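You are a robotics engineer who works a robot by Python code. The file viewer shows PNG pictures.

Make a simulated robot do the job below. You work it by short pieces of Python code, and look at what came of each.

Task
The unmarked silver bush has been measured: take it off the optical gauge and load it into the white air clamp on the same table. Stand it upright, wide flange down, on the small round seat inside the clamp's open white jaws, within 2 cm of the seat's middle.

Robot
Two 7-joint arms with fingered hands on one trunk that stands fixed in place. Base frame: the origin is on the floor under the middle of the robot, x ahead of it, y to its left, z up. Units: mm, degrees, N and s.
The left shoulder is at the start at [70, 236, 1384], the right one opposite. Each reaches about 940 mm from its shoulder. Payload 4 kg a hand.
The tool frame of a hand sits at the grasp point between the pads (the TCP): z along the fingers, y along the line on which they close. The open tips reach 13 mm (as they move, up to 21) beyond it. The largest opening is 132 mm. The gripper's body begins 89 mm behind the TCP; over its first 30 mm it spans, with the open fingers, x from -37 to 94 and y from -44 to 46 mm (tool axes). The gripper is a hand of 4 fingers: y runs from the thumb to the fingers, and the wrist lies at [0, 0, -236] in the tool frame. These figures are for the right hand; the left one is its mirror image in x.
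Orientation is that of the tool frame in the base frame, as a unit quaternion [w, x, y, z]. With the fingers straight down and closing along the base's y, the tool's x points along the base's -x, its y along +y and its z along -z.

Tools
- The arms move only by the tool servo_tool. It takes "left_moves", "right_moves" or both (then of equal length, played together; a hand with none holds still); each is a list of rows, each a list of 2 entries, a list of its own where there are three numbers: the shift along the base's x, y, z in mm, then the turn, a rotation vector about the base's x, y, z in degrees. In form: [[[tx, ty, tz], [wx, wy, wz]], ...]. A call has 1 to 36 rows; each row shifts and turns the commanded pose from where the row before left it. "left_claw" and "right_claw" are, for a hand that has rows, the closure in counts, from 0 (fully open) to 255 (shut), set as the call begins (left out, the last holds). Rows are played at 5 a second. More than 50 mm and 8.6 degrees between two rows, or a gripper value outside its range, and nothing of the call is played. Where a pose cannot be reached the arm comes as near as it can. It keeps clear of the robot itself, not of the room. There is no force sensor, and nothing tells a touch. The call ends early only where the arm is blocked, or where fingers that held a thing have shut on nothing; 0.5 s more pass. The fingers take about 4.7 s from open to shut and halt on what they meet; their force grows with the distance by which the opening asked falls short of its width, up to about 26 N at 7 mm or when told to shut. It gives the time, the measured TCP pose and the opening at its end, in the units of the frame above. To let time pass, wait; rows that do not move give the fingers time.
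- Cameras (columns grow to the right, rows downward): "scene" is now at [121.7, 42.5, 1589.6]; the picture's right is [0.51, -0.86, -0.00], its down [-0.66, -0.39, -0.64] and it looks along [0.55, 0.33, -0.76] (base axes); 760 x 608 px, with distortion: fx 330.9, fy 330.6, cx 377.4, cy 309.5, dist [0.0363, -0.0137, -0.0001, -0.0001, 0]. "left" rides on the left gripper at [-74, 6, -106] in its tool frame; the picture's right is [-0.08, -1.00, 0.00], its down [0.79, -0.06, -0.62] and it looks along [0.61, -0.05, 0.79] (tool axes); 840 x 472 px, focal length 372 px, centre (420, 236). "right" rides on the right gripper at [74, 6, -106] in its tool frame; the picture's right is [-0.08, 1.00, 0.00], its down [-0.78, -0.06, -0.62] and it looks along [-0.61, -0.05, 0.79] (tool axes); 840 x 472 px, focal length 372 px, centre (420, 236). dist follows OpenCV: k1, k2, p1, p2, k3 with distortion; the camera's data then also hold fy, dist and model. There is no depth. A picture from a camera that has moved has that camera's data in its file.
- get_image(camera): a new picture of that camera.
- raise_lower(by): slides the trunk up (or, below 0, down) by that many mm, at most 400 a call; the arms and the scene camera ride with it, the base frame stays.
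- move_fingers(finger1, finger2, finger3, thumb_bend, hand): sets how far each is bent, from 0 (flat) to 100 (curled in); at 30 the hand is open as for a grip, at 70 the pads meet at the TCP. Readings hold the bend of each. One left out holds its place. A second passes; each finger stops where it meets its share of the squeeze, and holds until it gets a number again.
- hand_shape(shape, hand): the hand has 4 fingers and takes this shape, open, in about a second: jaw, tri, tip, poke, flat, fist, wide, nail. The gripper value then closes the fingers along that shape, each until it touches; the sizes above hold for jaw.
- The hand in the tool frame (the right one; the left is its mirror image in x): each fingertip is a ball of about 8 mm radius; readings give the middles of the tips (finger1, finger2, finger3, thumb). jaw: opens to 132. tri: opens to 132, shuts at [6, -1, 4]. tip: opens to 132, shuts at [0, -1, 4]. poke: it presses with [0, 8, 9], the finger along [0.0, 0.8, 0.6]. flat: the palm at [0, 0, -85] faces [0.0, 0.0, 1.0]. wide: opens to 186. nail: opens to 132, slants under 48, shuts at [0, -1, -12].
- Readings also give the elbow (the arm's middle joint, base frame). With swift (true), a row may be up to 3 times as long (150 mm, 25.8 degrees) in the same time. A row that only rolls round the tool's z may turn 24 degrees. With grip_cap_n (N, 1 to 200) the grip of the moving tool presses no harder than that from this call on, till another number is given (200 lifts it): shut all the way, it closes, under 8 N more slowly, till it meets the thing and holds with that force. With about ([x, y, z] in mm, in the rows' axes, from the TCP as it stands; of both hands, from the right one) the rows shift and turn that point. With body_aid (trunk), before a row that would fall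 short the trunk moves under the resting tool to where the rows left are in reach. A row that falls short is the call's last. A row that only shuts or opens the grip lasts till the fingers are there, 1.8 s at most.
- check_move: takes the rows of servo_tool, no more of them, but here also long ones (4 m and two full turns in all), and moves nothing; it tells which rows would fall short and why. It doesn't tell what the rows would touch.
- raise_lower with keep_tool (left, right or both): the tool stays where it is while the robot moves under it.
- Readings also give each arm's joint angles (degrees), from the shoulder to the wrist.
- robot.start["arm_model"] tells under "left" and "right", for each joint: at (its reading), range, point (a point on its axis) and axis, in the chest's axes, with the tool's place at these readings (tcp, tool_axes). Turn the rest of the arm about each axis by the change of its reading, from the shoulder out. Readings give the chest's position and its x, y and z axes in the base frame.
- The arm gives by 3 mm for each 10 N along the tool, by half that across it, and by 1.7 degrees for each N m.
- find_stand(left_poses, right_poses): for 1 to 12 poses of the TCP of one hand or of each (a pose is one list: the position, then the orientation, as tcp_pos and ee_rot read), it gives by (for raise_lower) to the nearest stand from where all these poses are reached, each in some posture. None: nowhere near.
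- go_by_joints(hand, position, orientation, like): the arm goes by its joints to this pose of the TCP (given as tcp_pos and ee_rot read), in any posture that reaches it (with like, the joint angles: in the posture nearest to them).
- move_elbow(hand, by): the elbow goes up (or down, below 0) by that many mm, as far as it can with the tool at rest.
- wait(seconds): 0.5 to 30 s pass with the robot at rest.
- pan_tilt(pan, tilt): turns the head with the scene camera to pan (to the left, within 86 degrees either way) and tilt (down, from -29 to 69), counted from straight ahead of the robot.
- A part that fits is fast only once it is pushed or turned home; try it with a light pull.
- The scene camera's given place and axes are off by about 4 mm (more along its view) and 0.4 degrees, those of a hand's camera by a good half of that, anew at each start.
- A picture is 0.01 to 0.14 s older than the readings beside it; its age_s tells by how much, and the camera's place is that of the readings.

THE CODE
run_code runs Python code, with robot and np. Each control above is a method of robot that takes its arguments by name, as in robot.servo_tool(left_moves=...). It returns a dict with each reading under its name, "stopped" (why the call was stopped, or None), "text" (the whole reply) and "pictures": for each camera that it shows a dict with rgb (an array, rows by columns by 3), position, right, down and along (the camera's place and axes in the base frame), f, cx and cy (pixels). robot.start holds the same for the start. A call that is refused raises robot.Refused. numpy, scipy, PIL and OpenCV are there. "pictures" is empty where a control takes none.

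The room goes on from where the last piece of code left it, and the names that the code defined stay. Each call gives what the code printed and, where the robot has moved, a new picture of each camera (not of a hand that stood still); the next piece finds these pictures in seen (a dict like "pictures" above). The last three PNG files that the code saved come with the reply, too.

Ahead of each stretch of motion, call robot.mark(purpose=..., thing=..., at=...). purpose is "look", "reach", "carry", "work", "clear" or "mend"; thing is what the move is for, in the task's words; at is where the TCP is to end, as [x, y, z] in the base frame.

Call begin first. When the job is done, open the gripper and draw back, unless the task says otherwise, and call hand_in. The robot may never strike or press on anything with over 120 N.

Request:
begin()

```text
The code runs in /workdir/runs/start0.
clock: 0.0
left_tcp_pos: [432.1, 526.8, 1425.2]
left_ee_rot: [-0.001, 0.0, 1.0, 0.0]
left_grip_width: 131.6
left_shape: jaw
left_bend: [30.0, 30.0, 30.0, 30.0]
left_fingertips: [[-22.6, 74.2, 4.6], [-0.1, 73.7, 5.1], [23.2, 74.0, 5.4], [-0.5, -75.6, 3.6]]
left_joint angles: [156.4, 3.9, 116.7, 82.3, 71.3, 69.5, -81.5]
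left_elbow: [221.4, 284.4, 1693.7]
right_tcp_pos: [404.5, 75.7, 1374.5]
right_ee_rot: [-0.001, 0.0, 1.0, -0.001]
right_grip_width: 132.1
right_shape: jaw
right_bend: [30.0, 30.0, 30.0, 30.0]
right_fingertips: [[22.7, 73.0, 4.7], [-0.2, 74.2, 4.8], [-23.2, 74.2, 5.3], [-0.3, -75.1, 3.9]]
right_joint angles: [146.7, -0.3, -103.5, 91.1, -74.4, 56.4, 92.6]
right_elbow: [267.4, -203.7, 1671.3]
trunk travel left (down, up): [-863.0, 77.0]
chest position: [4.7, 2.8, 1382.6]
chest axes: [[1.0, -0.0002, -0.0028], [0.0002, 1.0, -0.0016], [0.0028, 0.0016, 1.0]]
head pan, tilt: [30.8, 49.7]
at 0 s; pictures: scene, right, left
```

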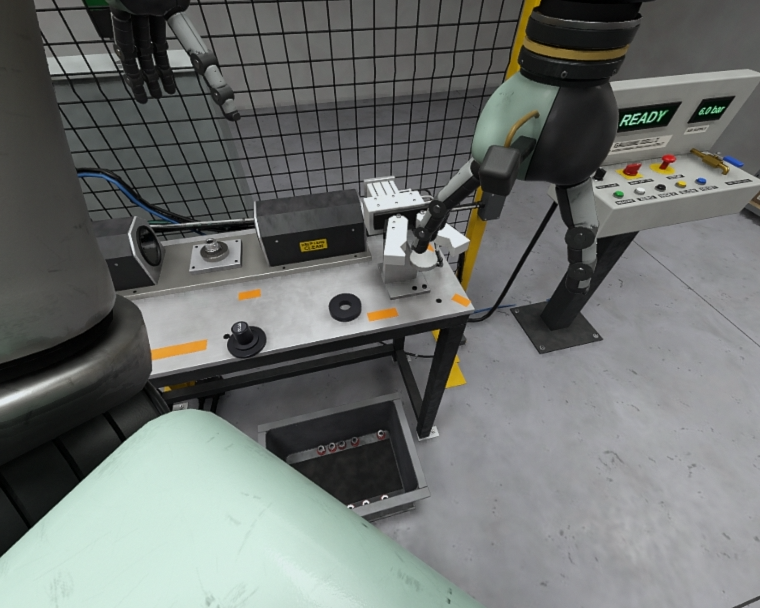

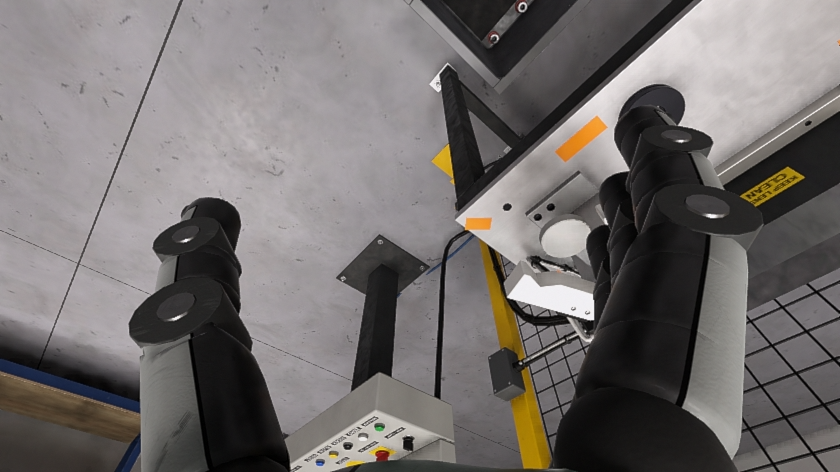

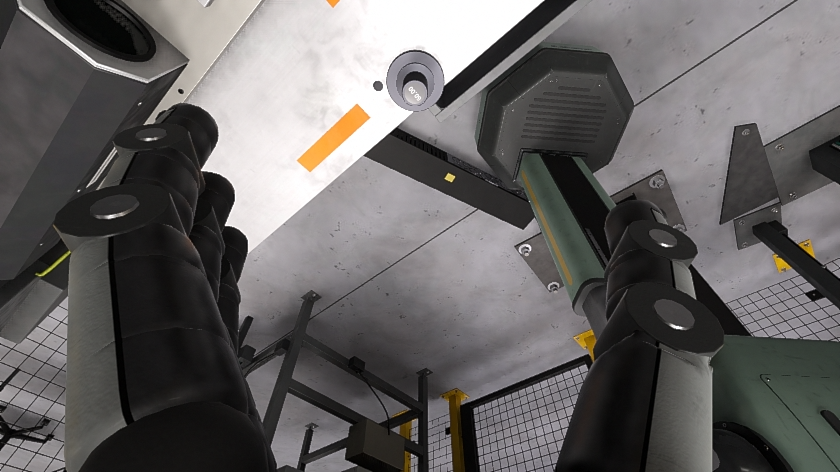

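```python
from PIL import Image
import cv2
s=robot.start
print(s.keys())
for k,p in s['pictures'].items():
    print(k,{a:b for a,b in p.items() if a!='rgb'})
print(s['arm_model'])
def crop(p,box,sc,name):
    im=Image.fromarray(p['rgb']).crop(box); im=im.resize((int(im.width*sc),int(im.height*sc)),Image.BICUBIC); im.save(name)
P=s['pictures']
crop(P['scene'],(150,200,290,310),7,'a.png')
crop(P['scene'],(340,160,500,320),6,'b.png')
crop(P['right'],(450,140,650,360),4,'c.png')
```

```text
dict_keys(['stopped', 'text', 'clock', 'left_tcp_pos', 'left_ee_rot', 'left_grip_width', 'left_shape', 'left_bend', 'left_fingertips', 'left_joint angles', 'left_elbow', 'right_tcp_pos', 'right_ee_rot', 'right_grip_width', 'right_shape', 'right_bend', 'right_fingertips', 'right_joint angles', 'right_elbow', 'trunk travel left (down, up)', 'chest position', 'chest axes', 'head pan, tilt', 'pictures', 'arm_model'])
scene {'position': array([ 121.7,   42.5, 1589.6]), 'right': array([ 5.114e-01, -8.593e-01, -1.000e-04]), 'down': array([-0.6569, -0.3909, -0.6448]), 'along': array([ 0.5541,  0.3298, -0.7644]), 'f': 330.9, 'cx': 377.4, 'cy': 309.5, 'fy': 330.6, 'dist': array([ 0.0363, -0.0137, -0.0001, -0.0001,  0.    ]), 'model': 'radial', 'age_s': 0.078}
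right {'position': array([ 332.1,   82.1, 1479.2]), 'right': array([ 7.630e-02,  9.971e-01, -8.000e-04]), 'down': array([ 0.7854, -0.0595,  0.6162]), 'along': array([ 0.6144, -0.0476, -0.7876]), 'f': 372.5, 'cx': 420.0, 'cy': 236.0, 'age_s': 0.083}
left {'position': array([ 505.2,  531.7, 1531.8]), 'right': array([ 0.0763, -0.9971,  0.002 ]), 'down': array([-0.7844, -0.0588,  0.6175]), 'along': array([-0.6155, -0.0487, -0.7866]), 'f': 372.5, 'cx': 420.0, 'cy': 236.0, 'age_s': 0.088}
{'left': {'at': [156.39, 3.85, 116.73, 82.34, 71.29, 69.53, -81.48], 'range': [[-66.0, 170.0], [-23.0, 147.0], [-147.0, 147.0], [2.0, 144.0], [-84.0, 84.0], [-115.0, 115.0], [-172.0, 172.0]], 'point': [[66.1, 160.0, 0.7], [66.1, 233.3, 0.8], [107.5, 240.1, 96.2], [216.2, 284.1, 311.5], [349.7, 532.4, 310.6], [422.6, 521.6, 283.4], [422.8, 521.7, 228.4]], 'axis': [[0.0, -1.0, -0.0016], [-0.9174, -0.0006, 0.398], [-0.3971, -0.0658, -0.9154], [-0.8314, 0.4482, 0.3285], [-0.3417, 0.0537, -0.9383], [0.1483, 0.9889, 0.0026], [-0.0045, -0.002, 1.0]], 'slides': [False, False, False, False, False, False, False], 'tcp': [423.6, 522.0, 47.1], 'tool_axes': [[-1.0, 0.0003, -0.0045], [0.0002, 1.0, 0.002], [0.0045, 0.002, -1.0]]}, 'right': {'at': [146.75, -0.33, -103.47, 91.08, -74.37, 56.39, 92.58], 'range': [[-66.0, 170.0], [-23.0, 147.0], [-147.0, 147.0], [2.0, 144.0], [-84.0, 84.0], [-115.0, 115.0], [-172.0, 172.0]], 'point': [[66.1, -164.5, 0.2], [66.1, -237.7, 0.1], [123.0, -237.3, 87.4], [261.8, -205.6, 287.0], [330.0, 67.5, 272.3], [395.4, 70.5, 229.1], [395.7, 70.7, 174.1]], 'axis': [[0.0, -1.0, -0.0016], [0.8378, 0.0009, -0.546], [0.546, 0.0045, 0.8378], [-0.8155, 0.2321, 0.5302], [0.5495, 0.0229, 0.8352], [-0.0447, 0.999, 0.002], [0.0041, 0.0022, -1.0]], 'slides': [False, False, False, False, False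, False, False], 'tcp': [396.4, 71.1, -7.3], 'tool_axes': [[-1.0, 0.0003, -0.0041], [0.0003, 1.0, 0.0022], [0.0041, 0.0022, -1.0]]}}
at 0 s; pictures: a.png, b.png, c.png
```

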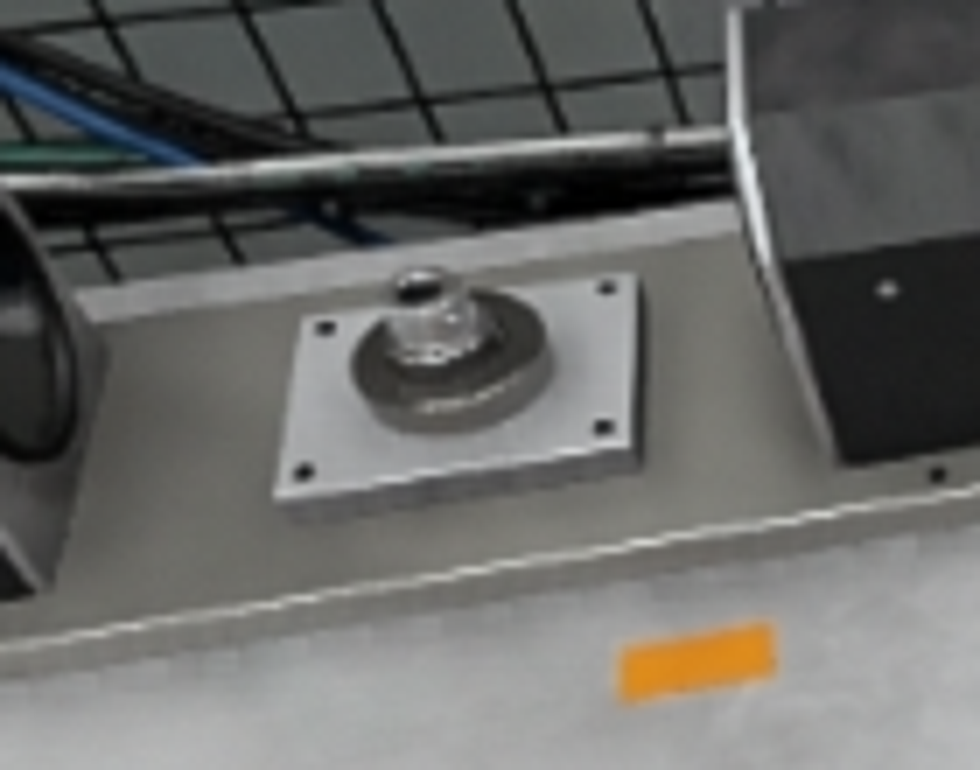

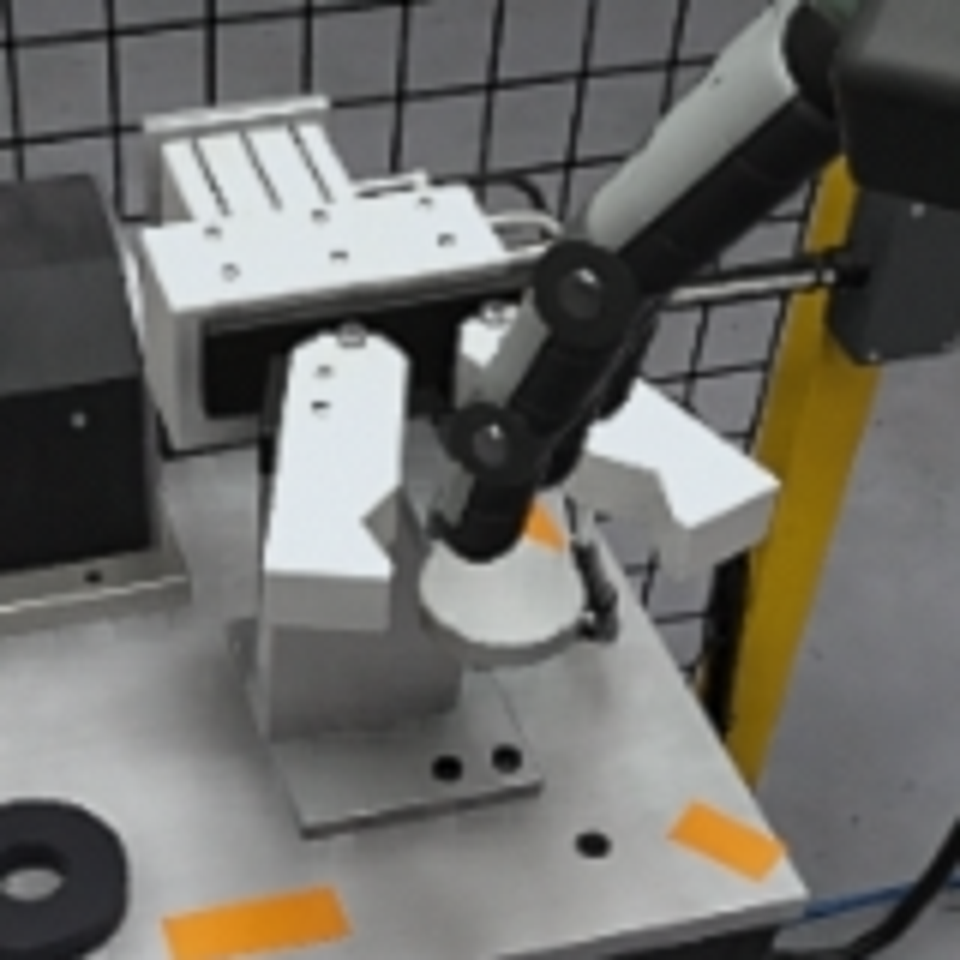

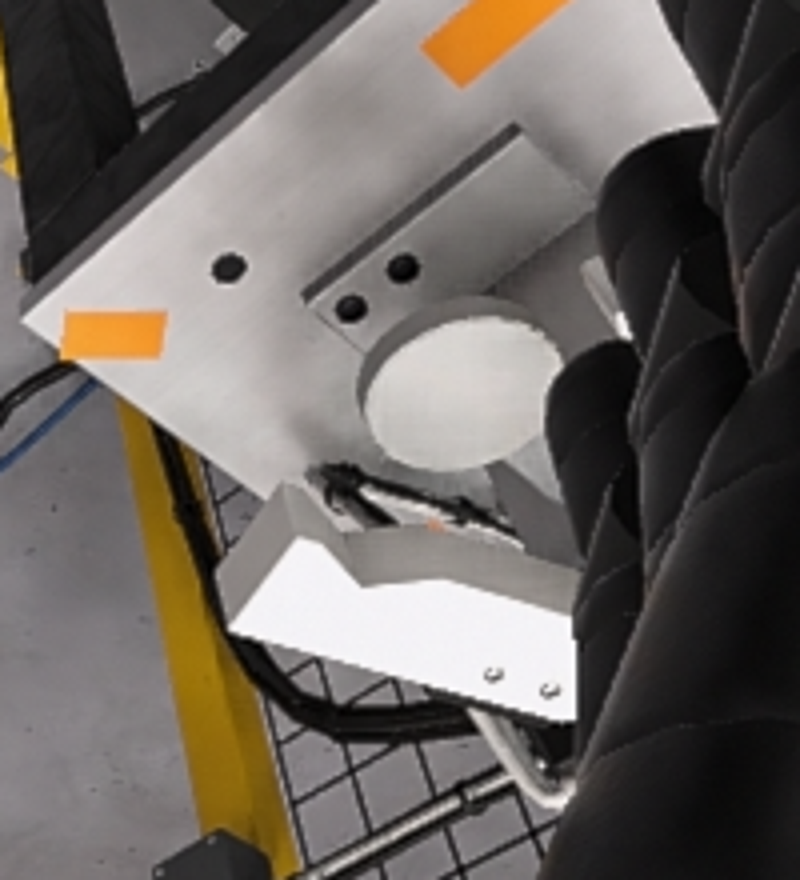

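```python
def ray(p,u,v):
    if 'dist' in p and p.get('dist') is not None:
        K=np.array([[p['f'],0,p['cx']],[0,p.get('fy',p['f']),p['cy']],[0,0,1]])
        x,y=cv2.undistortPoints(np.array([[[u,v]]],float),K,np.array(p['dist'],float))[0,0]
    else:
        x,y=(u-p['cx'])/p['f'],(v-p['cy'])/p['f']
    d=np.array(p['along'])+x*np.array(p['right'])+y*np.array(p['down'])
    return np.array(p['position'],float),d/np.linalg.norm(d)
def tri(*obs):
    A=np.zeros((3,3));b=np.zeros(3);rs=[ray(*o) for o in obs]
    for o,d in rs:
        M=np.eye(3)-np.outer(d,d);A+=M;b+=M@o
    X=np.linalg.solve(A,b)
    return X.round(1),[round(float(np.linalg.norm(np.cross(X-o,d))),1) for o,d in rs]
def onz(p,u,v,z):
    o,d=ray(p,u,v);return (o+d*(z-o[2])/d[2]).round(1)
def proj(p,X):
    d=np.array(X,float)-p['position'];c=np.array([d@p['right'],d@p['down'],d@p['along']])
    if p.get('dist') is not None:
        K=np.array([[p['f'],0,p['cx']],[0,p.get('fy',p['f']),p['cy']],[0,0,1]])
        return cv2.projectPoints(c[None],np.zeros(3),np.zeros(3),K,np.array(p['dist'],float))[0][0,0]
    return np.array([p['cx']+p['f']*c[0]/c[2],p['cy']+p['f']*c[1]/c[2]])
S,R,L=P['scene'],P['right'],P['left']
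sb=lambda x,y:(S,340+x/6-.5,160+y/6-.5)
rc=lambda x,y:(R,450+x/4-.5,140+y/4-.5)
print('hole',tri(sb(593,845),rc(229,268)))
print('h1',tri(sb(506,758),rc(350,308)))
print('h2',tri(sb(447,768),rc(403,268)))
print('corner',tri(sb(806,893),rc(22,320)))
print('seat',tri(sb(502,592),rc(464,393)))
print('jaw tip outer',tri(sb(779,485),rc(229,630)))
print('jaw tip inner',tri(sb(686,528),rc(302,537)))
print('jaw notch',tri(sb(657,470),rc(362,586)))
print('tape',tri((S,206,340),(L,357,103)),tri((S,207,349),(L,370,117)))
print('black bush top',tri((S,239.5,327),(L,415,93)))
crop(S,(130,270,400,390),4,'a.png')
crop(L,(150,0,470,200),3,'b.png')
```

```text
hole (array([692.4, 200.3, 950.3]), [1.4, 1.4])
h1 (array([704.5, 248.8, 967.6]), [0.8, 0.8])
h2 (array([685.3, 267.9, 968.5]), [0.8, 0.8])
corner (array([715.8, 112.6, 946.8]), [1.4, 1.4])
seat (array([ 602.9,  223.7, 1150.3]), [1.4, 1.4])
jaw tip outer (array([ 665.5,  157.3, 1178.1]), [1.4, 1.4])
jaw tip inner (array([ 623.4,  173.3, 1183.5]), [1.4, 1.4])
jaw notch (array([ 633.5,  188.7, 1193.3]), [1.0, 1.0])
tape (array([302.6, 614. , 948.5]), [1.1, 1.1]) (array([284.6, 592.3, 950.6]), [1.2, 1.2])
black bush top (array([ 344.8,  525.1, 1010.6]), [0.2, 0.2])
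at 0 s; pictures: a.png, b.png
```

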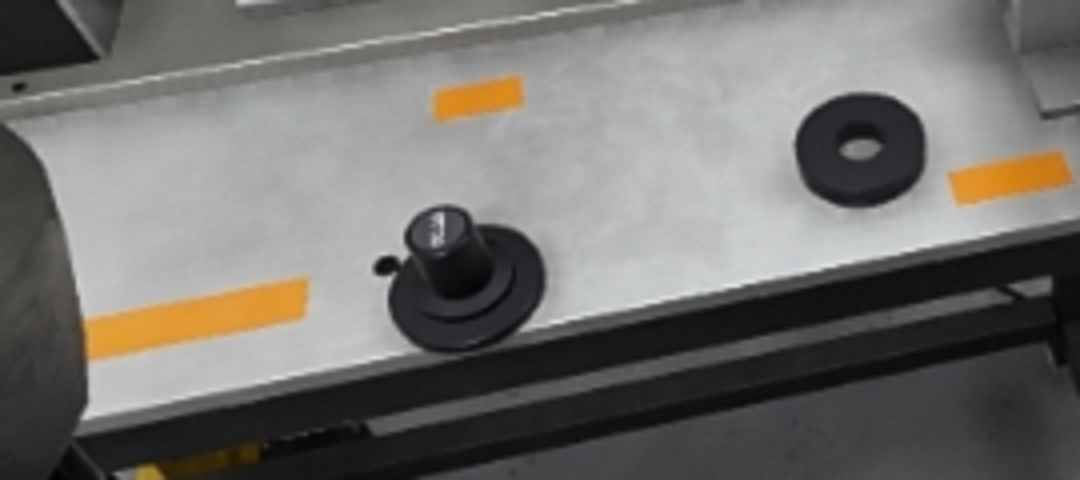

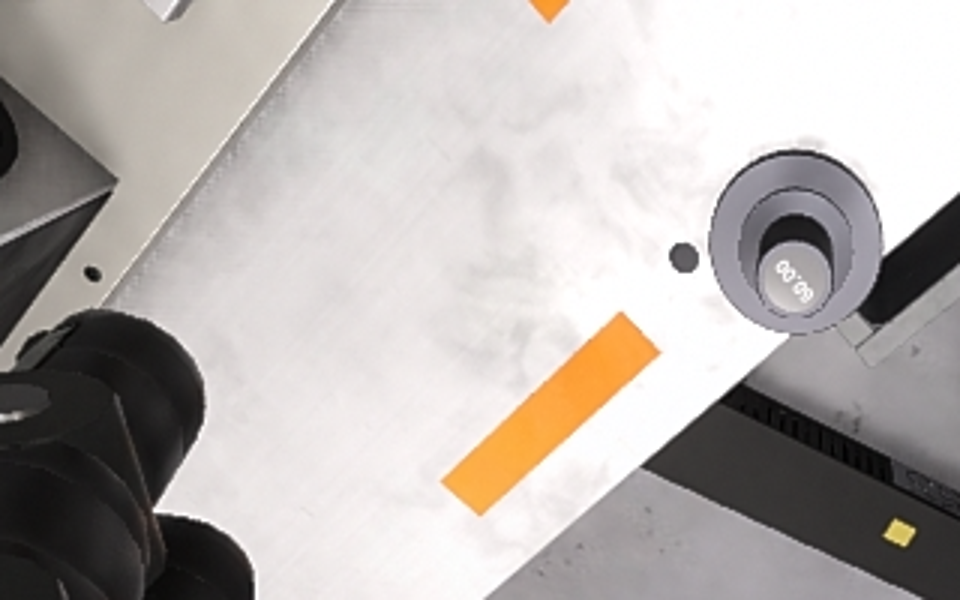

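```python
sa=lambda x,y:(S,150+x/7-.5,200+y/7-.5)
crop(L,(170,0,250,40),10,'b.png')
print('plate corner',tri(sa(275,497),(L,204.5,6.5)))
for z in (985,995,1005):
    print(z,[onz(*sa(*q),z) for q in [(275,497),(635,445),(638,273),(305,316)]])
for z in (1000,1010,1020,1030):
    print(z,'disc',[onz(*sa(*q),z) for q in [(448,347),(350,365),(547,330)]])
for z in (1020,1030,1040,1050,1060,1070):
    print(z,'top',[onz(*sa(*q),z) for q in [(420,286),(390,290),(450,282)]])
print('left housing corner',tri((S,156,285),(L,189,60)))
crop(S,(190,225,240,275),18,'a.png')
crop(S,(70,170,390,310),3.5,'c.png')
```

```text
plate corner (array([422.3, 796.2, 985.2]), [0.6, 0.6])
985 [array([422.1, 797.1, 985. ]), array([511.8, 704.4, 985. ]), array([588.8, 781. , 985. ]), array([499.8, 874. , 985. ])]
995 [array([417.1, 784.6, 995. ]), array([505.3, 693.4, 995. ]), array([581.1, 768.8, 995. ]), array([493.6, 860.2, 995. ])]
1005 [array([ 412.1,  772.1, 1005. ]), array([ 498.9,  682.5, 1005. ]), array([ 573.3,  756.5, 1005. ]), array([ 487.3,  846.5, 1005. ])]
1000 disc [array([ 506. ,  791.3, 1000. ]), array([ 479.2,  814.7, 1000. ]), array([ 533. ,  766.6, 1000. ])]
1010 disc [array([ 499.5,  778.6, 1010. ]), array([ 473.1,  801.6, 1010. ]), array([ 526. ,  754.3, 1010. ])]
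1020 disc [array([ 492.9,  765.9, 1020. ]), array([ 467.1,  788.5, 1020. ]), array([ 519.1,  742. , 1020. ])]
1030 disc [array([ 486.4,  753.2, 1030. ]), array([ 461. ,  775.4, 1030. ]), array([ 512.1,  729.7, 1030. ])]
1020 top [array([ 512.8,  803.3, 1020. ]), array([ 505.2,  811.1, 1020. ]), array([ 520.5,  795.5, 1020. ])]
1030 top [array([ 506.,  790., 1030.]), array([ 498.5,  797.6, 1030. ]), array([ 513.5,  782.3, 1030. ])]
1040 top [array([ 499.1,  776.6, 1040. ]), array([ 491.8,  784.1, 1040. ]), array([ 506.5,  769.1, 1040. ])]
1050 top [array([ 492.2,  763.2, 1050. ]), array([ 485. ,  770.6, 1050. ]), array([ 499.5,  755.8, 1050. ])]
1060 top [array([ 485.4,  749.9, 1060. ]), array([ 478.3,  757.1, 1060. ]), array([ 492.5,  742.6, 1060. ])]
1070 top [array([ 478.5,  736.5, 1070. ]), array([ 471.6,  743.6, 1070. ]), array([ 485.5,  729.4, 1070. ])]
left housing corner (array([351.7, 844.9, 967.1]), [0.8, 0.8])
at 0 s; pictures: b.png, a.png, c.png
```

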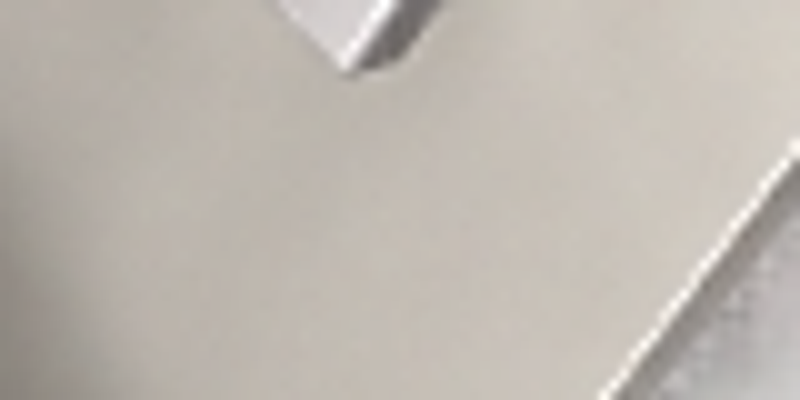

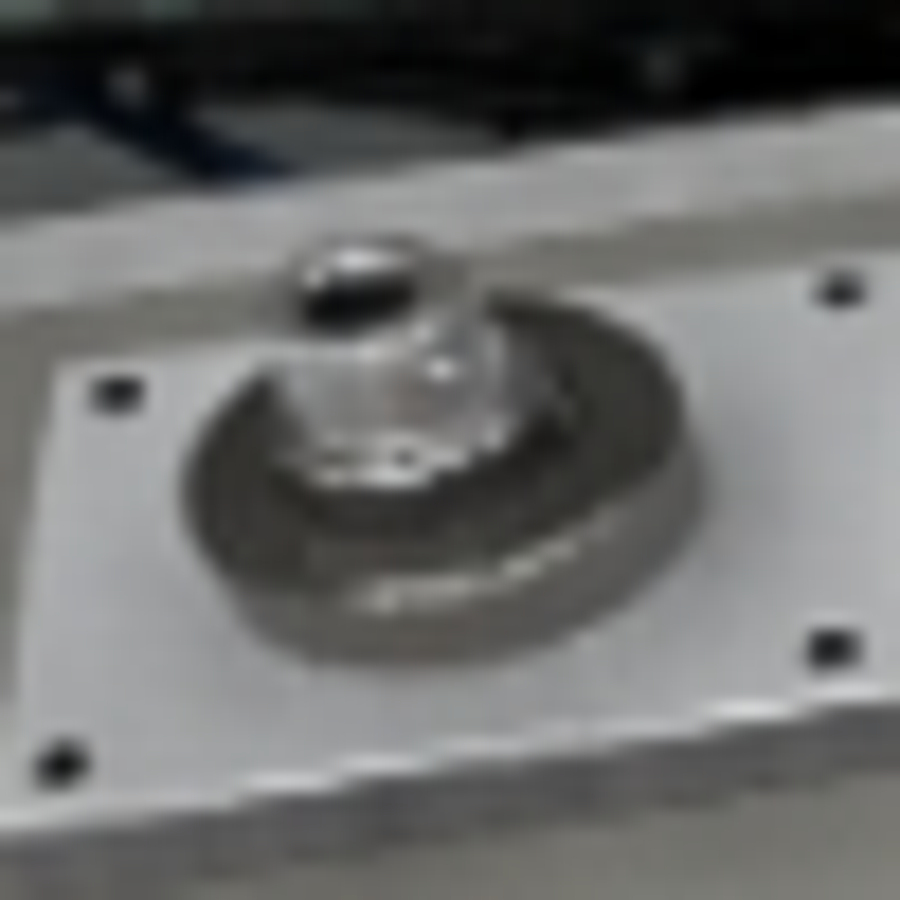

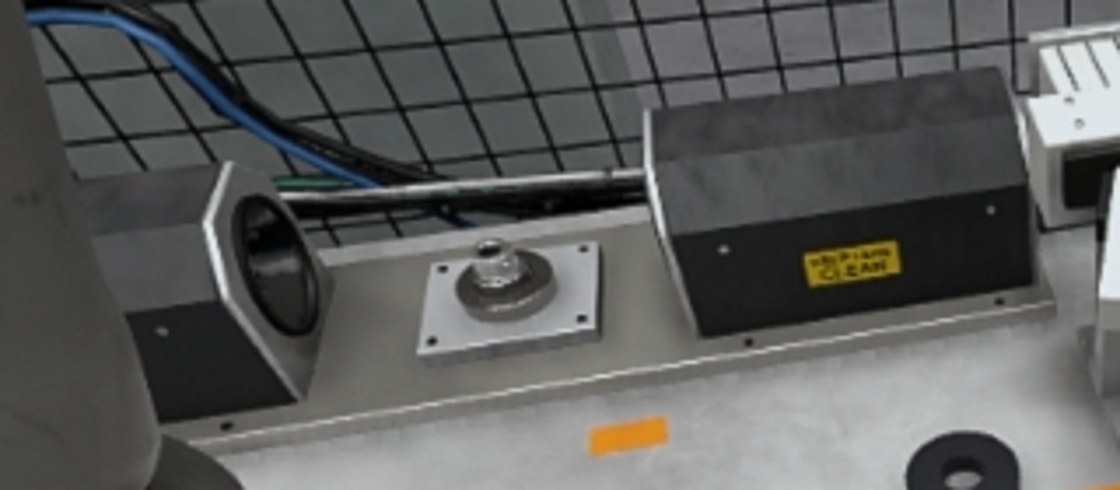

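```python
U=np.array([0.7,-0.714,0]);U/=np.linalg.norm(U);N=np.array([-U[1],U[0],0])
seat=np.array([602.9,223.7,1150.3]);bush=np.array([505.5,789,1001])
def loc(X,o): d=np.array(X)-o;return np.array([d@U,d@N,X[2]]).round(1)
for z in (1180,1186,1192):
    print(z)
    for n,q in dict(Lout=(266,572),Lin=(390,574),Lnotch=(362,520),Ln2=(402,481),Lback=(408,365),Lbo=(290,355),Rout=(779,485),Rin=(686,528),Rnotch=(657,470),Rn2=(590,452),Rback=(460,330)).items():
        print('  ',n,loc(onz(*sb(*q),z),seat))
    for n,q in dict(Rout=(229,630),Rin=(302,537),Rnotch=(362,586),Rn2=(440,579),Rback=(577,613)).items():
        print('  r',n,loc(onz(*rc(*q),z),seat))
for q in [(420,592),(585,592),(502,645)]: print('seat edge',loc(onz(*sb(*q),1150),seat))
for z in (1190,1200,1210): print('body',[loc(onz(*sb(*q),z),seat) for q in [(175,310),(142,232),(470,186),(505,252)]])
sc=lambda x,y:(S,70+x/3.5-.5,170+y/3.5-.5)
print('hous base',loc(onz(*sc(300,400),967),bush),loc(onz(*sc(700,336),967),bush),loc(onz(*sc(1035,283),967),bush))
for z in (1080,1100,1120,1140): print(z,[loc(onz(*sc(*q),z),bush) for q in [(228,162),(206,225),(648,110),(650,165),(998,68)]])
from scipy.spatial.transform import Rotation as Ro
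def quat(Rm): q=Ro.from_matrix(Rm).as_quat();return [q[3],q[0],q[1],q[2]]
def rotm(q): return Ro.from_quat([q[1],q[2],q[3],q[0]]).as_matrix()
R0=np.diag([-1.,1,-1])
def ori(yaw,tilt,az):
    # yaw about z, then fingers lean toward azimuth az by tilt
    a=np.radians(az);ax=np.array([np.sin(a),-np.cos(a),0])
    return Ro.from_rotvec(ax*np.radians(tilt)).as_matrix()@Ro.from_euler('z',yaw,degrees=True).as_matrix()@R0
print(ori(0,20,45)[:,2])
for yaw in (-90,-45,0,45,90,135,180,-135):
    for tilt in (0,10,20,30):
        r=robot.find_stand(left_poses=[[505.5,789,1022]+quat(ori(yaw,tilt,50))])
        print(yaw,tilt,r['text'][:100].replace('\n',' '))
```

```text
1180
   Lout [ -82.2   -6.9 1180. ]
   Lin [ -44.8  -17.  1180. ]
   Lnotch [ -46.    10.4 1180. ]
   Ln2 [ -27.7   26.5 1180. ]
   Lback [  -7.1   87.3 1180. ]
   Lbo [ -45.5  102.9 1180. ]
   Rout [  90.8   -5.  1180. ]
   Rin [  53.3  -18.2 1180. ]
   Rnotch [  55.3   11.9 1180. ]
   Rn2 [  37.3   26.2 1180. ]
   Rback [  16.9  103.  1180. ]
  r Rout [  89.1   -2.5 1180. ]
  r Rin [  51.1  -16.1 1180. ]
  r Rnotch [  52.2   12.  1180. ]
  r Rn2 [  35.9   26.3 1180. ]
  r Rback [  18.1   67.7 1180. ]
1186
   Lout [ -84.1  -13.6 1186. ]
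   Lin [ -47.2  -23.6 1186. ]
   Lnotch [ -48.3    3.4 1186. ]
   Ln2 [ -30.4   19.1 1186. ]
   Lback [ -10.    79.2 1186. ]
   Lbo [ -47.8   94.5 1186. ]
   Rout [  86.5  -11.9 1186. ]
   Rin [  49.5  -24.8 1186. ]
   Rnotch [  51.4    4.8 1186. ]
   Rn2 [  33.8   18.9 1186. ]
   Rback [  13.6   94.6 1186. ]
  r Rout [  85.6   -8.4 1186. ]
  r Rin [  48.4  -21.7 1186. ]
  r Rnotch [  49.4    5.8 1186. ]
  r Rn2 [  33.4   19.9 1186. ]
  r Rback [  15.9   60.4 1186. ]
1192
   Lout [ -85.9  -20.4 1192. ]
   Lin [ -49.6  -30.3 1192. ]
   Lnotch [ -50.7   -3.7 1192. ]
   Ln2 [ -33.    11.9 1192. ]
   Lback [ -13.   71. 1192.]
   Lbo [ -50.2   86.1 1192. ]
   Rout [  82.1  -18.7 1192. ]
   Rin [  45.6  -31.4 1192. ]
   Rnotch [  47.6   -2.3 1192. ]
   Rn2 [  30.2   11.6 1192. ]
   Rback [  10.4   86.2 1192. ]
  r Rout [  82.   -14.2 1192. ]
  r Rin [  45.6  -27.2 1192. ]
  r Rnotch [ 4.650e+01 -2.000e-01  1.192e+03]
  r Rn2 [  30.9   13.5 1192. ]
  r Rback [  13.8   53.2 1192. ]
seat edge [ -25.8    5.1 1150. ]
seat edge [  27.4   -7.9 1150. ]
seat edge [  -7.7  -26.  1150. ]
body [array([ -81.7,  124.2, 1190. ]), array([ -82.5,  175.3, 1190. ]), array([  43.7,  176.6, 1190. ]), array([  42.1,  131.2, 1190. ])]
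body [array([ -84.9,  109.3, 1200. ]), array([ -85.7,  159.2, 1200. ]), array([  37.4,  160.4, 1200. ]), array([  35.9,  116.2, 1200. ])]
body [array([ -88. ,   94.4, 1210. ]), array([ -88.8,  143. , 1210. ]), array([  31.1,  144.1, 1210. ]), array([  29.6,  101.1, 1210. ])]
hous base [-151.4  -65.   967. ] [136.8 -61.4 967. ] [407.2 -60.2 967. ]
1080 [array([-169.8,   78.5, 1080. ]), array([-1.684e+02,  6.000e-01,  1.080e+03]), array([ 129.9,   81.7, 1080. ]), array([ 130.7,    5.6, 1080. ]), array([ 410. ,   79.9, 1080. ])]
1100 [array([-152.8,   44.2, 1100. ]), array([-151.4,  -30.6, 1100. ]), array([ 135.2,   47.2, 1100. ]), array([ 136. ,  -25.9, 1100. ]), array([ 404.2,   45.5, 1100. ])]
1120 [array([-135.7,    9.8, 1120. ]), array([-134.5,  -61.9, 1120. ]), array([ 140.5,   12.8, 1120. ]), array([ 141.1,  -57.3, 1120. ]), array([ 398.5,   11.1, 1120. ])]
1140 [array([-118.6,  -24.6, 1140. ]), array([-117.5,  -93.2, 1140. ]), array([ 145.7,  -21.8, 1140. ]), array([ 146.4,  -88.8, 1140. ]), array([ 392.8,  -23.3, 1140. ])]
[ 0.24184476  0.24184476 -0.93969262]
-90 0 by: None
-90 10 by: -100.0
-90 20 by: -100.0
-90 30 by: -100.0
-45 0 by: None
-45 10 by: -100.0
-45 20 by: -100.0
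-45 30 by: -100.0
0 0 by: None
0 10 by: -100.0
0 20 by: -100.0
0 30 by: -100.0
45 0 by: None
45 10 by: -100.0
45 20 by: -100.0
45 30 by: -100.0
90 0 by: None
90 10 by: -100.0
90 20 by: -100.0
90 30 by: -100.0
135 0 by: None
135 10 by: -100.0
135 20 by: -100.0
135 30 by: -100.0
180 0 by: None
180 10 by: -100.0
180 20 by: -100.0
180 30 by: -100.0
-135 0 by: None
-135 10 by: -100.0
-135 20 by: -100.0
-135 30 by: -100.0
at 0 s; pictures: scene
```

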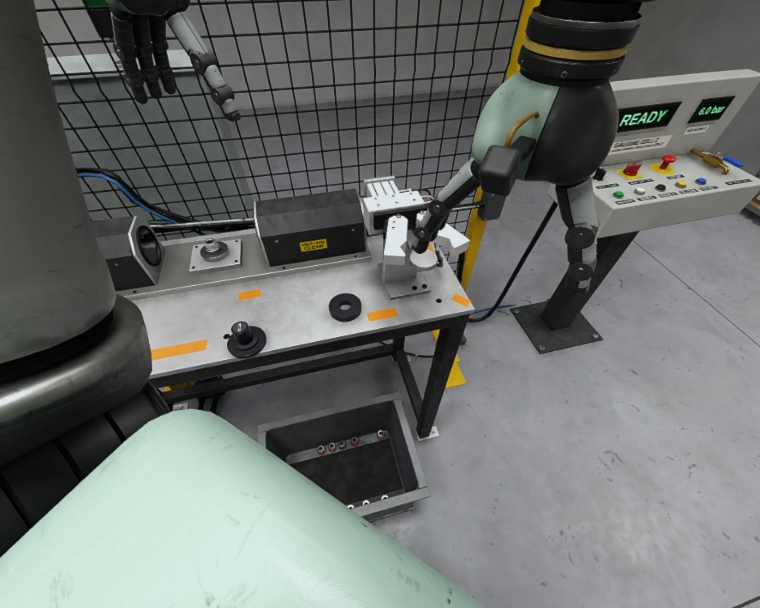

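```python
def step(p0,Ra,p1,Rb):
    return [list(map(float,np.array(p1)-np.array(p0))),list(map(float,np.degrees(Ro.from_matrix(Rb@Ra.T).as_rotvec())))]
p0=np.array(s['left_tcp_pos']);Ra=rotm(s['left_ee_rot'])
for tilt in (10,15,20,25):
    Rg=ori(52,tilt,52);g=np.array([505.5,789,1026.]);pre=g-Rg[:,2]*100
    Rp=Ro.from_euler('z',82,degrees=True).as_matrix()@Rg
    up=g+[0,0,100]; ab=seat+[0,0,110]
    rows=[step(p0,Ra,pre,Rg),step(pre,Rg,g,Rg),step(g,Rg,up,Rg),step(up,Rg,ab,Rp),step(ab,Rp,seat+[0,0,25],Rp)]
    r=robot.check_move(left_moves=rows)
    print(tilt,r['text'])
print({k:v for k,v in r.items() if k!='pictures'})
```

```text
10 left hand would fall short: row 4, 5 (row 4: the arm would meet the other arm; short by 144.0 mm and 21.0 degrees; another posture of the arm reaches the last pose; with body_aid the robot looks for a place from which the rows are in reach)
left fingertips at the last pose, as now bent (base frame): [[531.0, 188.0, 1176.0], [547.0, 171.0, 1172.0], [563.0, 155.0, 1168.0], [655.0, 275.0, 1173.0]]
15 left hand would fall short: row 4, 5 (row 4: the arm would meet the other arm; short by 182.0 mm and 25.0 degrees; another posture of the arm reaches the last pose; with body_aid the robot looks for a place from which the rows are in reach)
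left fingertips at the last pose, as now bent (base frame): [[531.0, 188.0, 1178.0], [547.0, 172.0, 1172.0], [562.0, 156.0, 1166.0], [655.0, 276.0, 1173.0]]
20 left hand would fall short: row 4, 5 (row 4: the arm would meet the other arm; short by 220.0 mm and 30.0 degrees; another posture of the arm reaches the last pose; with body_aid the robot looks for a place from which the rows are in reach)
left fingertips at the last pose, as now bent (base frame): [[531.0, 187.0, 1181.0], [546.0, 172.0, 1173.0], [561.0, 156.0, 1165.0], [655.0, 276.0, 1174.0]]
25 left hand would fall short: row 4, 5 (row 4: the arm would meet the other arm; short by 266.0 mm and 37.0 degrees; no clear posture reaches the last pose from here; it does with the tool turned by [9.0, -10.0, -6.0] degrees about the base axes; with body_aid the robot looks for a place from which the rows are in reach)
left fingertips at the last pose, as now bent (base frame): [[532.0, 187.0, 1183.0], [546.0, 172.0, 1173.0], [561.0, 157.0, 1163.0], [654.0, 276.0, 1174.0]]
{'stopped': None, 'text': 'left hand would fall short: row 4, 5 (row 4: the arm would meet the other arm; short by 266.0 mm and 37.0 degrees; no clear posture reaches the last pose from here; it does with the tool turned by [9.0, -10.0, -6.0] degrees about the base axes; with body_aid the robot looks for a place from which the rows are in reach)\nleft fingertips at the last pose, as now bent (base frame): [[532.0, 187.0, 1183.0], [546.0, 172.0, 1173.0], [561.0, 157.0, 1163.0], [654.0, 276.0, 1174.0]]', 'left hand would fall short': 'row 4, 5 (row 4: the arm would meet the other arm; short by 266.0 mm and 37.0 degrees; no clear posture reaches the last pose from here; it does with the tool turned by [9.0, -10.0, -6.0] degrees about the base axes; with body_aid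 the robot looks for a place from which the rows are in reach)', 'left fingertips at the last pose, as now bent (base frame)': [[532.0, 187.0, 1183.0], [546.0, 172.0, 1173.0], [561.0, 157.0, 1163.0], [654.0, 276.0, 1174.0]]}
at 0 s; pictures: scene
```

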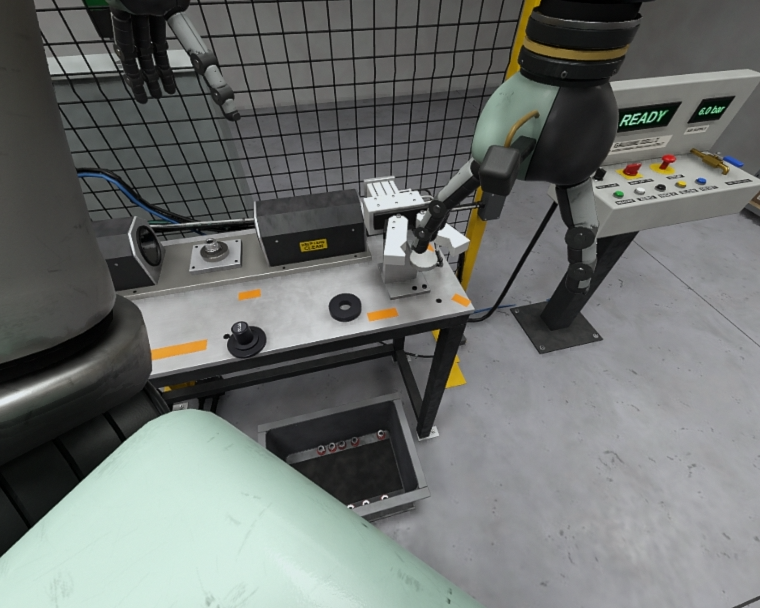

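```python
Z=[[0,0,0],[0,0,0]]
for tilt,rot,dr in ((10,82,[0,-120,0]),(10,82,[-20,-220,0]),(10,60,[0,0,0]),(10,40,[0,0,0]),(10,0,[0,0,0]),(7,82,[-20,-220,0]),(5,82,[-20,-220,0])):
    Rg=ori(52,tilt,52);g=np.array([505.5,789,1026.]);pre=g-Rg[:,2]*100
    Rp=Ro.from_euler('z',rot,degrees=True).as_matrix()@Rg
    up=g+[0,0,130]; ab=seat+[0,0,110]
    rows=[step(p0,Ra,pre,Rg),step(pre,Rg,g,Rg),step(g,Rg,up,Rg),step(up,Rg,ab,Rp),step(ab,Rp,seat+[0,0,25],Rp)]
    r=robot.check_move(left_moves=rows,right_moves=[[dr,[0,0,0]]]+[Z]*4)
    print(tilt,rot,dr,r['text'])
```

```text
10 82 [0, -120, 0] left hand would fall short: row 4, 5 (row 4: the arm would meet the robot's body; short by 70.0 mm and 10.0 degrees; another posture of the arm reaches the last pose; with body_aid the robot looks for a place from which the rows are in reach)
left fingertips at the last pose, as now bent (base frame): [[531.0, 188.0, 1176.0], [547.0, 171.0, 1172.0], [563.0, 155.0, 1168.0], [655.0, 275.0, 1173.0]]
right fingertips at the last pose, as now bent (base frame): [[380.0, 28.0, 1369.0], [403.0, 28.0, 1369.0], [426.0, 28.0, 1369.0], [403.0, -121.0, 1370.0]]
10 82 [-20, -220, 0] left hand would fall short: row 4, 5 (row 4: the arm would meet the robot's body; short by 70.0 mm and 10.0 degrees; another posture of the arm reaches the last pose; with body_aid the robot looks for a place from which the rows are in reach)
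left fingertips at the last pose, as now bent (base frame): [[531.0, 188.0, 1176.0], [547.0, 171.0, 1172.0], [563.0, 155.0, 1168.0], [655.0, 275.0, 1173.0]]
right fingertips at the last pose, as now bent (base frame): [[360.0, -72.0, 1369.0], [383.0, -72.0, 1369.0], [406.0, -72.0, 1369.0], [383.0, -221.0, 1370.0]]
10 60 [0, 0, 0] left hand would fall short: row 4, 5 (row 4: the arm would meet the other arm; short by 156.0 mm and 16.0 degrees; another posture of the arm reaches the last pose; with body_aid the robot looks for a place from which the rows are in reach)
left fingertips at the last pose, as now bent (base frame): [[523.0, 216.0, 1176.0], [532.0, 195.0, 1172.0], [540.0, 174.0, 1168.0], [671.0, 251.0, 1173.0]]
right fingertips at the last pose, as now bent (base frame): [[380.0, 148.0, 1369.0], [403.0, 148.0, 1369.0], [426.0, 148.0, 1369.0], [403.0, -1.0, 1370.0]]
10 40 [0, 0, 0] left hand would fall short: row 4, 5 (row 4: the arm would meet the other arm; short by 157.0 mm and 11.0 degrees; another posture of the arm reaches the last pose; with body_aid the robot looks for a place from which the rows are in reach)
left fingertips at the last pose, as now bent (base frame): [[526.0, 243.0, 1176.0], [527.0, 220.0, 1172.0], [528.0, 198.0, 1168.0], [677.0, 225.0, 1173.0]]
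right fingertips at the last pose, as now bent (base frame): [[380.0, 148.0, 1369.0], [403.0, 148.0, 1369.0], [426.0, 148.0, 1369.0], [403.0, -1.0, 1370.0]]
10 0 [0, 0, 0] left hand would fall short: row 4, 5 (row 4: the arm would meet the other arm; short by 146.0 mm and 0.0 degrees; another posture of the arm reaches the last pose; with body_aid the robot looks for a place from which the rows are in reach)
left fingertips at the last pose, as now bent (base frame): [[557.0, 286.0, 1176.0], [543.0, 268.0, 1172.0], [529.0, 250.0, 1168.0], [661.0, 176.0, 1173.0]]
right fingertips at the last pose, as now bent (base frame): [[380.0, 148.0, 1369.0], [403.0, 148.0, 1369.0], [426.0, 148.0, 1369.0], [403.0, -1.0, 1370.0]]
7 82 [-20, -220, 0] left hand would fall short: row 4, 5 (row 4: the arm would meet the robot's body; short by 56.0 mm and 8.0 degrees; another posture of the arm reaches the last pose; with body_aid the robot looks for a place from which the rows are in reach)
left fingertips at the last pose, as now bent (base frame): [[531.0, 187.0, 1175.0], [547.0, 171.0, 1172.0], [563.0, 155.0, 1170.0], [655.0, 275.0, 1173.0]]
right fingertips at the last pose, as now bent (base frame): [[360.0, -72.0, 1369.0], [383.0, -72.0, 1369.0], [406.0, -72.0, 1369.0], [383.0, -221.0, 1370.0]]
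5 82 [-20, -220, 0] left hand would fall short: row 2, 3, 4, 5 (row 2: joint 3 at its end (1 is at the shoulder); short by 38.0 mm and 0.0 degrees; another posture of the arm reaches the last pose; with body_aid the robot looks for a place from which the rows are in reach)
left fingertips at the last pose, as now bent (base frame): [[531.0, 187.0, 1174.0], [547.0, 171.0, 1172.0], [563.0, 154.0, 1170.0], [655.0, 275.0, 1173.0]]
right fingertips at the last pose, as now bent (base frame): [[360.0, -72.0, 1369.0], [383.0, -72.0, 1369.0], [406.0, -72.0, 1369.0], [383.0, -221.0, 1370.0]]
at 0 s; pictures: scene
```

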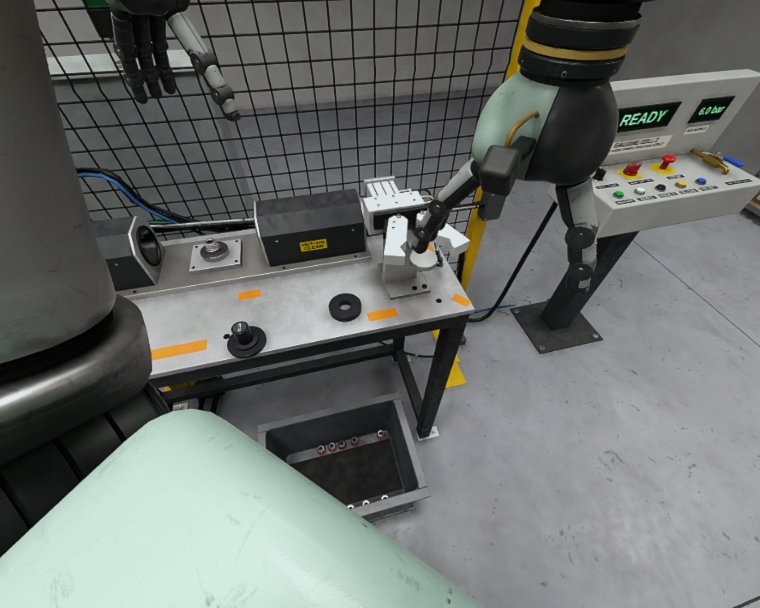

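```python
from scipy.optimize import least_squares
AM=s['arm_model']['left'];CH=np.array(s['chest position']);CA=np.array(s['chest axes']).T
def fk(q,dz=0,AM=AM):
    Rm=np.eye(3);t=np.zeros(3);pts=[]
    for i in range(7):
        a=np.array(AM['axis'][i]);a=a/np.linalg.norm(a);p=np.array(AM['point'][i])
        pts.append(Rm@p+t)
        r=Ro.from_rotvec(a*np.radians(q[i]-AM['at'][i])).as_matrix()
        t=Rm@(p-r@p)+t;Rm=Rm@r
    w=lambda x:CA@x+CH+[0,0,dz]
    return w(Rm@np.array(AM['tcp'])+t),CA@Rm@np.array(AM['tool_axes']).T,[w(x) for x in pts]
lo,hi=np.array(AM['range']).T
def ik(p,Rm,q0,dz=0,j5=None):
    def f(q):
        a,b,_=fk(q,dz);e=np.r_[a-p,300*Ro.from_matrix(b@Rm.T).as_rotvec()]
        return np.r_[e,(q[4]-j5)*3 if j5 is not None else 0,0.002*(q-q0)]
    r=least_squares(f,np.clip(q0,lo+.1,hi-.1),bounds=(lo,hi),max_nfev=60)
    return r.x,np.linalg.norm(r.fun[:7])
print(fk(AM['at'])[:2])
Rg=ori(52,10,52);Rp=Ro.from_euler('z',82,degrees=True).as_matrix()@Rg
rng=np.random.default_rng(0)
for name,p,Rm in (('start',p0,Ra),('pick',g,Rg),('above',seat+[0,0,110],Rp),('place',seat+[0,0,25],Rp)):
    print(name)
    for j5 in (80,70,60,40,20,0,-20,-40,-60,-80):
        sol=[]
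        for k in range(6):
            q,e=ik(p,Rm,np.array(AM['at']) if k==0 else rng.uniform(lo,hi)*.8,0,j5)
            if e<1 and not any(np.abs(q-x).max()<3 for x in sol): sol.append(q)
        for q in sol: print('  ',q.round(0),fk(q)[2][3].round(0))
```

```text
(array([ 428.53628,  524.79064, 1427.67872]), array([[-1.00001254e+00,  4.05600000e-04,  1.70040000e-03],
       [ 4.92800000e-04,  1.00000316e+00,  3.99100000e-04],
       [-1.70048000e-03,  3.99440000e-04, -1.00001580e+00]]))
start
   [153.   4. 113.  79.  80.  67. -76.] [ 239.  292. 1683.]
   [156.   4. 118.  82.  70.  70. -82.] [ 223.  291. 1692.]
   [159.   4. 122.  84.  60.  72. -89.] [ 209.  290. 1699.]
   [ 164.    5.  128.   88.   40.   75. -102.] [ 186.  290. 1708.]
   [ 167.    6.  135.   90.   20.   76. -116.] [ 168.  294. 1713.]
   [ 170.    8.  142.   91.    0.   77. -129.] [ 155.  303. 1714.]
pick
   [ 85.  53. 144.  11.  60.  44. -30.] [ 263.  524. 1341.]
   [ 72.  43.  36.  11.  60. -63.  31.] [ 309.  486. 1332.]
   [101.  46. 143.  37.  40.  43. -54.] [ 298.  500. 1401.]
   [ 51.  40.  28.  37.  40. -88.  54.] [ 287.  470. 1242.]
   [ 45.  40.  32.  44.  20. -91.  73.] [ 270.  472. 1220.]
   [ 42.  43.  38.  44. -20. -91. 108.] [ 253.  485. 1220.]
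   [ 45.  47.  35.  37. -40. -88. 126.] [ 247.  502. 1242.]
   [ 66.  57.  -3.  11. -60. -63. 150.] [ 258.  526. 1332.]
   [  85.   51. -137.   11.  -60.   44. -149.] [ 306.  491. 1341.]
above
   [129. -22. 136.  68.  80.  53.  99.] [ 344.  128. 1572.]
   [132. -20. 144.  72.  70.  58.  93.] [ 334.  136. 1588.]
   [ 130.    8. -143.   68.  -80.   53.   -6.] [ 351.  268. 1588.]
place
at 0 s; pictures: none, as the robot has not moved
```

```python
def test(yg,tilt,azg,rot,dr):
    Rg=ori(yg,tilt,azg);g=np.array([505.5,789,1028.]);pre=g-Rg[:,2]*100
    Rp=Ro.from_euler('z',rot,degrees=True).as_matrix()@Rg
    up=g+[0,0,130]; ab=seat+[0,0,100]
    mid=(p0+pre)/2;Rm=ori(yg/2,tilt/2,azg)
    rows=[step(p0,Ra,mid,Rm),step(mid,Rm,pre,Rg),step(pre,Rg,g,Rg),step(g,Rg,up,Rg),step(up,Rg,ab,Rp),step(ab,Rp,seat+[0,0,27],Rp)]
    r=robot.check_move(left_moves=rows,right_moves=[[dr,[0,0,0]]]+[Z]*5)
    print(yg,tilt,azg,rot,dr,'|'.join(l for l in r['text'].split('\n') if 'fingertips' not in l))
for dr in ([0,0,0],[0,-120,0]):
    test(180,15,0,-45,dr);test(180,12,0,-45,dr);test(195,11,15,-60,dr);test(170,15,-10,-35,dr)
    test(45,15,45,0,dr);test(45,25,45,0,dr);test(135,10,45,0,dr)
```

```text
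180 15 0 -45 [0, 0, 0] left hand would fall short: row 3, 5, 6 (row 3: joint 3 at its end (1 is at the shoulder); short by 18.0 mm and 0.0 degrees; another posture of the arm reaches the last pose; with body_aid the robot looks for a place from which the rows are in reach)
180 12 0 -45 [0, 0, 0] left hand would fall short: row 3, 4, 5, 6 (row 3: joint 3 at its end (1 is at the shoulder); short by 43.0 mm and 0.0 degrees; another posture of the arm reaches the last pose; with body_aid the robot looks for a place from which the rows are in reach)
195 11 15 -60 [0, 0, 0] left hand would fall short: row 3, 5, 6 (row 3: joint 3 at its end (1 is at the shoulder); short by 4.0 mm and 0.0 degrees; another posture of the arm reaches the last pose; with body_aid the robot looks for a place from which the rows are in reach)
170 15 -10 -35 [0, 0, 0] left hand would fall short: row 3, 4, 5, 6 (row 3: joint 3 at its end (1 is at the shoulder); short by 66.0 mm and 0.0 degrees; another posture of the arm reaches the last pose; with body_aid the robot looks for a place from which the rows are in reach)
45 15 45 0 [0, 0, 0] left hand would fall short: row 5, 6 (row 5: the arm would meet the other arm; short by 169.0 mm and 0.0 degrees; another posture of the arm reaches the last pose; with body_aid the robot looks for a place from which the rows are in reach)
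45 25 45 0 [0, 0, 0] left hand would fall short: row 5, 6 (row 5: the arm would meet the robot's body; short by 205.0 mm and 0.0 degrees; another posture of the arm reaches the last pose; with body_aid the robot looks for a place from which the rows are in reach)
135 10 45 0 [0, 0, 0] left hand would fall short: row 5, 6 (row 5: the arm would meet the other arm; short by 141.0 mm and 0.0 degrees; another posture of the arm reaches the last pose; with body_aid the robot looks for a place from which the rows are in reach)
180 15 0 -45 [0, -120, 0] left hand would fall short: row 3, 5, 6 (row 3: joint 3 at its end (1 is at the shoulder); short by 18.0 mm and 0.0 degrees; another posture of the arm reaches the last pose; with body_aid the robot looks for a place from which the rows are in reach)
180 12 0 -45 [0, -120, 0] left hand would fall short: row 3, 4, 5, 6 (row 3: joint 3 at its end (1 is at the shoulder); short by 43.0 mm and 0.0 degrees; another posture of the arm reaches the last pose; with body_aid the robot looks for a place from which the rows are in reach)
195 11 15 -60 [0, -120, 0] left hand would fall short: row 3, 5, 6 (row 3: joint 3 at its end (1 is at the shoulder); short by 4.0 mm and 0.0 degrees; another posture of the arm reaches the last pose; with body_aid the robot looks for a place from which the rows are in reach)
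170 15 -10 -35 [0, -120, 0] left hand would fall short: row 3, 4, 5, 6 (row 3: joint 3 at its end (1 is at the shoulder); short by 66.0 mm and 0.0 degrees; another posture of the arm reaches the last pose; with body_aid the robot looks for a place from which the rows are in reach)
45 15 45 0 [0, -120, 0] left hand would fall short: row 5, 6 (row 5: the arm would meet the robot's body; short by 151.0 mm and 0.0 degrees; another posture of the arm reaches the last pose; with body_aid the robot looks for a place from which the rows are in reach)
45 25 45 0 [0, -120, 0] left hand would fall short: row 5, 6 (row 5: the arm would meet the robot's body; short by 201.0 mm and 0.0 degrees; another posture of the arm reaches the last pose; with body_aid the robot looks for a place from which the rows are in reach)
135 10 45 0 [0, -120, 0] left hand would fall short: row 5, 6 (row 5: the arm would meet the robot's body; short by 121.0 mm and 0.0 degrees; another posture of the arm reaches the last pose; with body_aid the robot looks for a place from which the rows are in reach)
at 0 s; pictures: scene
```

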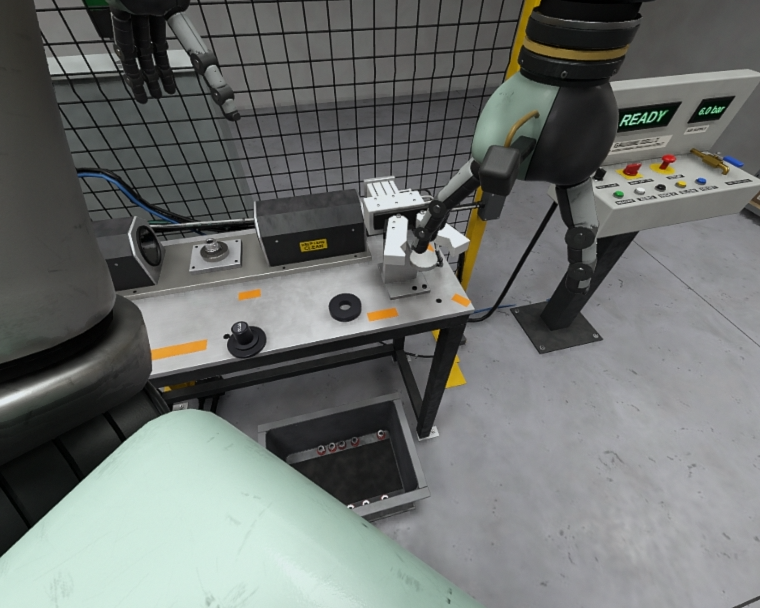

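```python
def fam(p,Rm,dz,j5s=(80,60,40,20,0,-20,-40,-60)):
    for j5 in j5s:
        sol=[]
        for q0 in ([140,0,125,70,j5,60,0],[50,10,0,70,j5,-90,60],[60,30,-50,70,j5,-90,60]):
            q,e=ik(p,Rm,np.array(q0,float),dz,j5)
            if e<1 and not any(np.abs(q-x).max()<3 for x in sol): sol.append(q)
        for q in sol: print('  ',q.round(0),fk(q,dz)[2][3].round(0))
pl=seat+[0,0,27]
for yaw,tilt,az,dz in ((135,15,-45,0),(135,15,-45,-100),(135,15,-45,-200),(135,0,0,-100),(135,0,0,-200),(45,10,45,-100),(45,10,45,-200),(45,20,45,0),(45,20,45,70),(45,30,45,0)):
    print(yaw,tilt,az,dz);fam(pl,ori(yaw,tilt,az),dz)
```

```text
135 15 -45 0
   [133. -22. 141.  98.  60.  21.  69.] [ 329.  123. 1589.]
   [ 136.   32. -146.  101.  -40.   28.   22.] [ 299.  408. 1583.]
   [ 124.   41. -125.   98.  -60.   21.   13.] [ 311.  445. 1525.]
135 15 -45 -100
   [145. -17. 146.  94.  60.  35.  73.] [ 286.  150. 1543.]
   [ 139.   36. -132.   94.  -60.   35.   14.] [ 282.  419. 1492.]
135 15 -45 -200
   [146. -17. 137.  80.  80.  41.  90.] [ 278.  157. 1452.]
   [ 150.   27. -140.   85.  -60.   51.   11.] [ 253.  376. 1445.]
135 0 0 -100
   [ 140.   16. -146.   82.  -60.   52.   11.] [ 309.  317. 1525.]
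135 0 0 -200
45 10 45 -100
45 10 45 -200
45 20 45 0
45 20 45 70
45 30 45 0
at 0 s; pictures: none, as the robot has not moved
```

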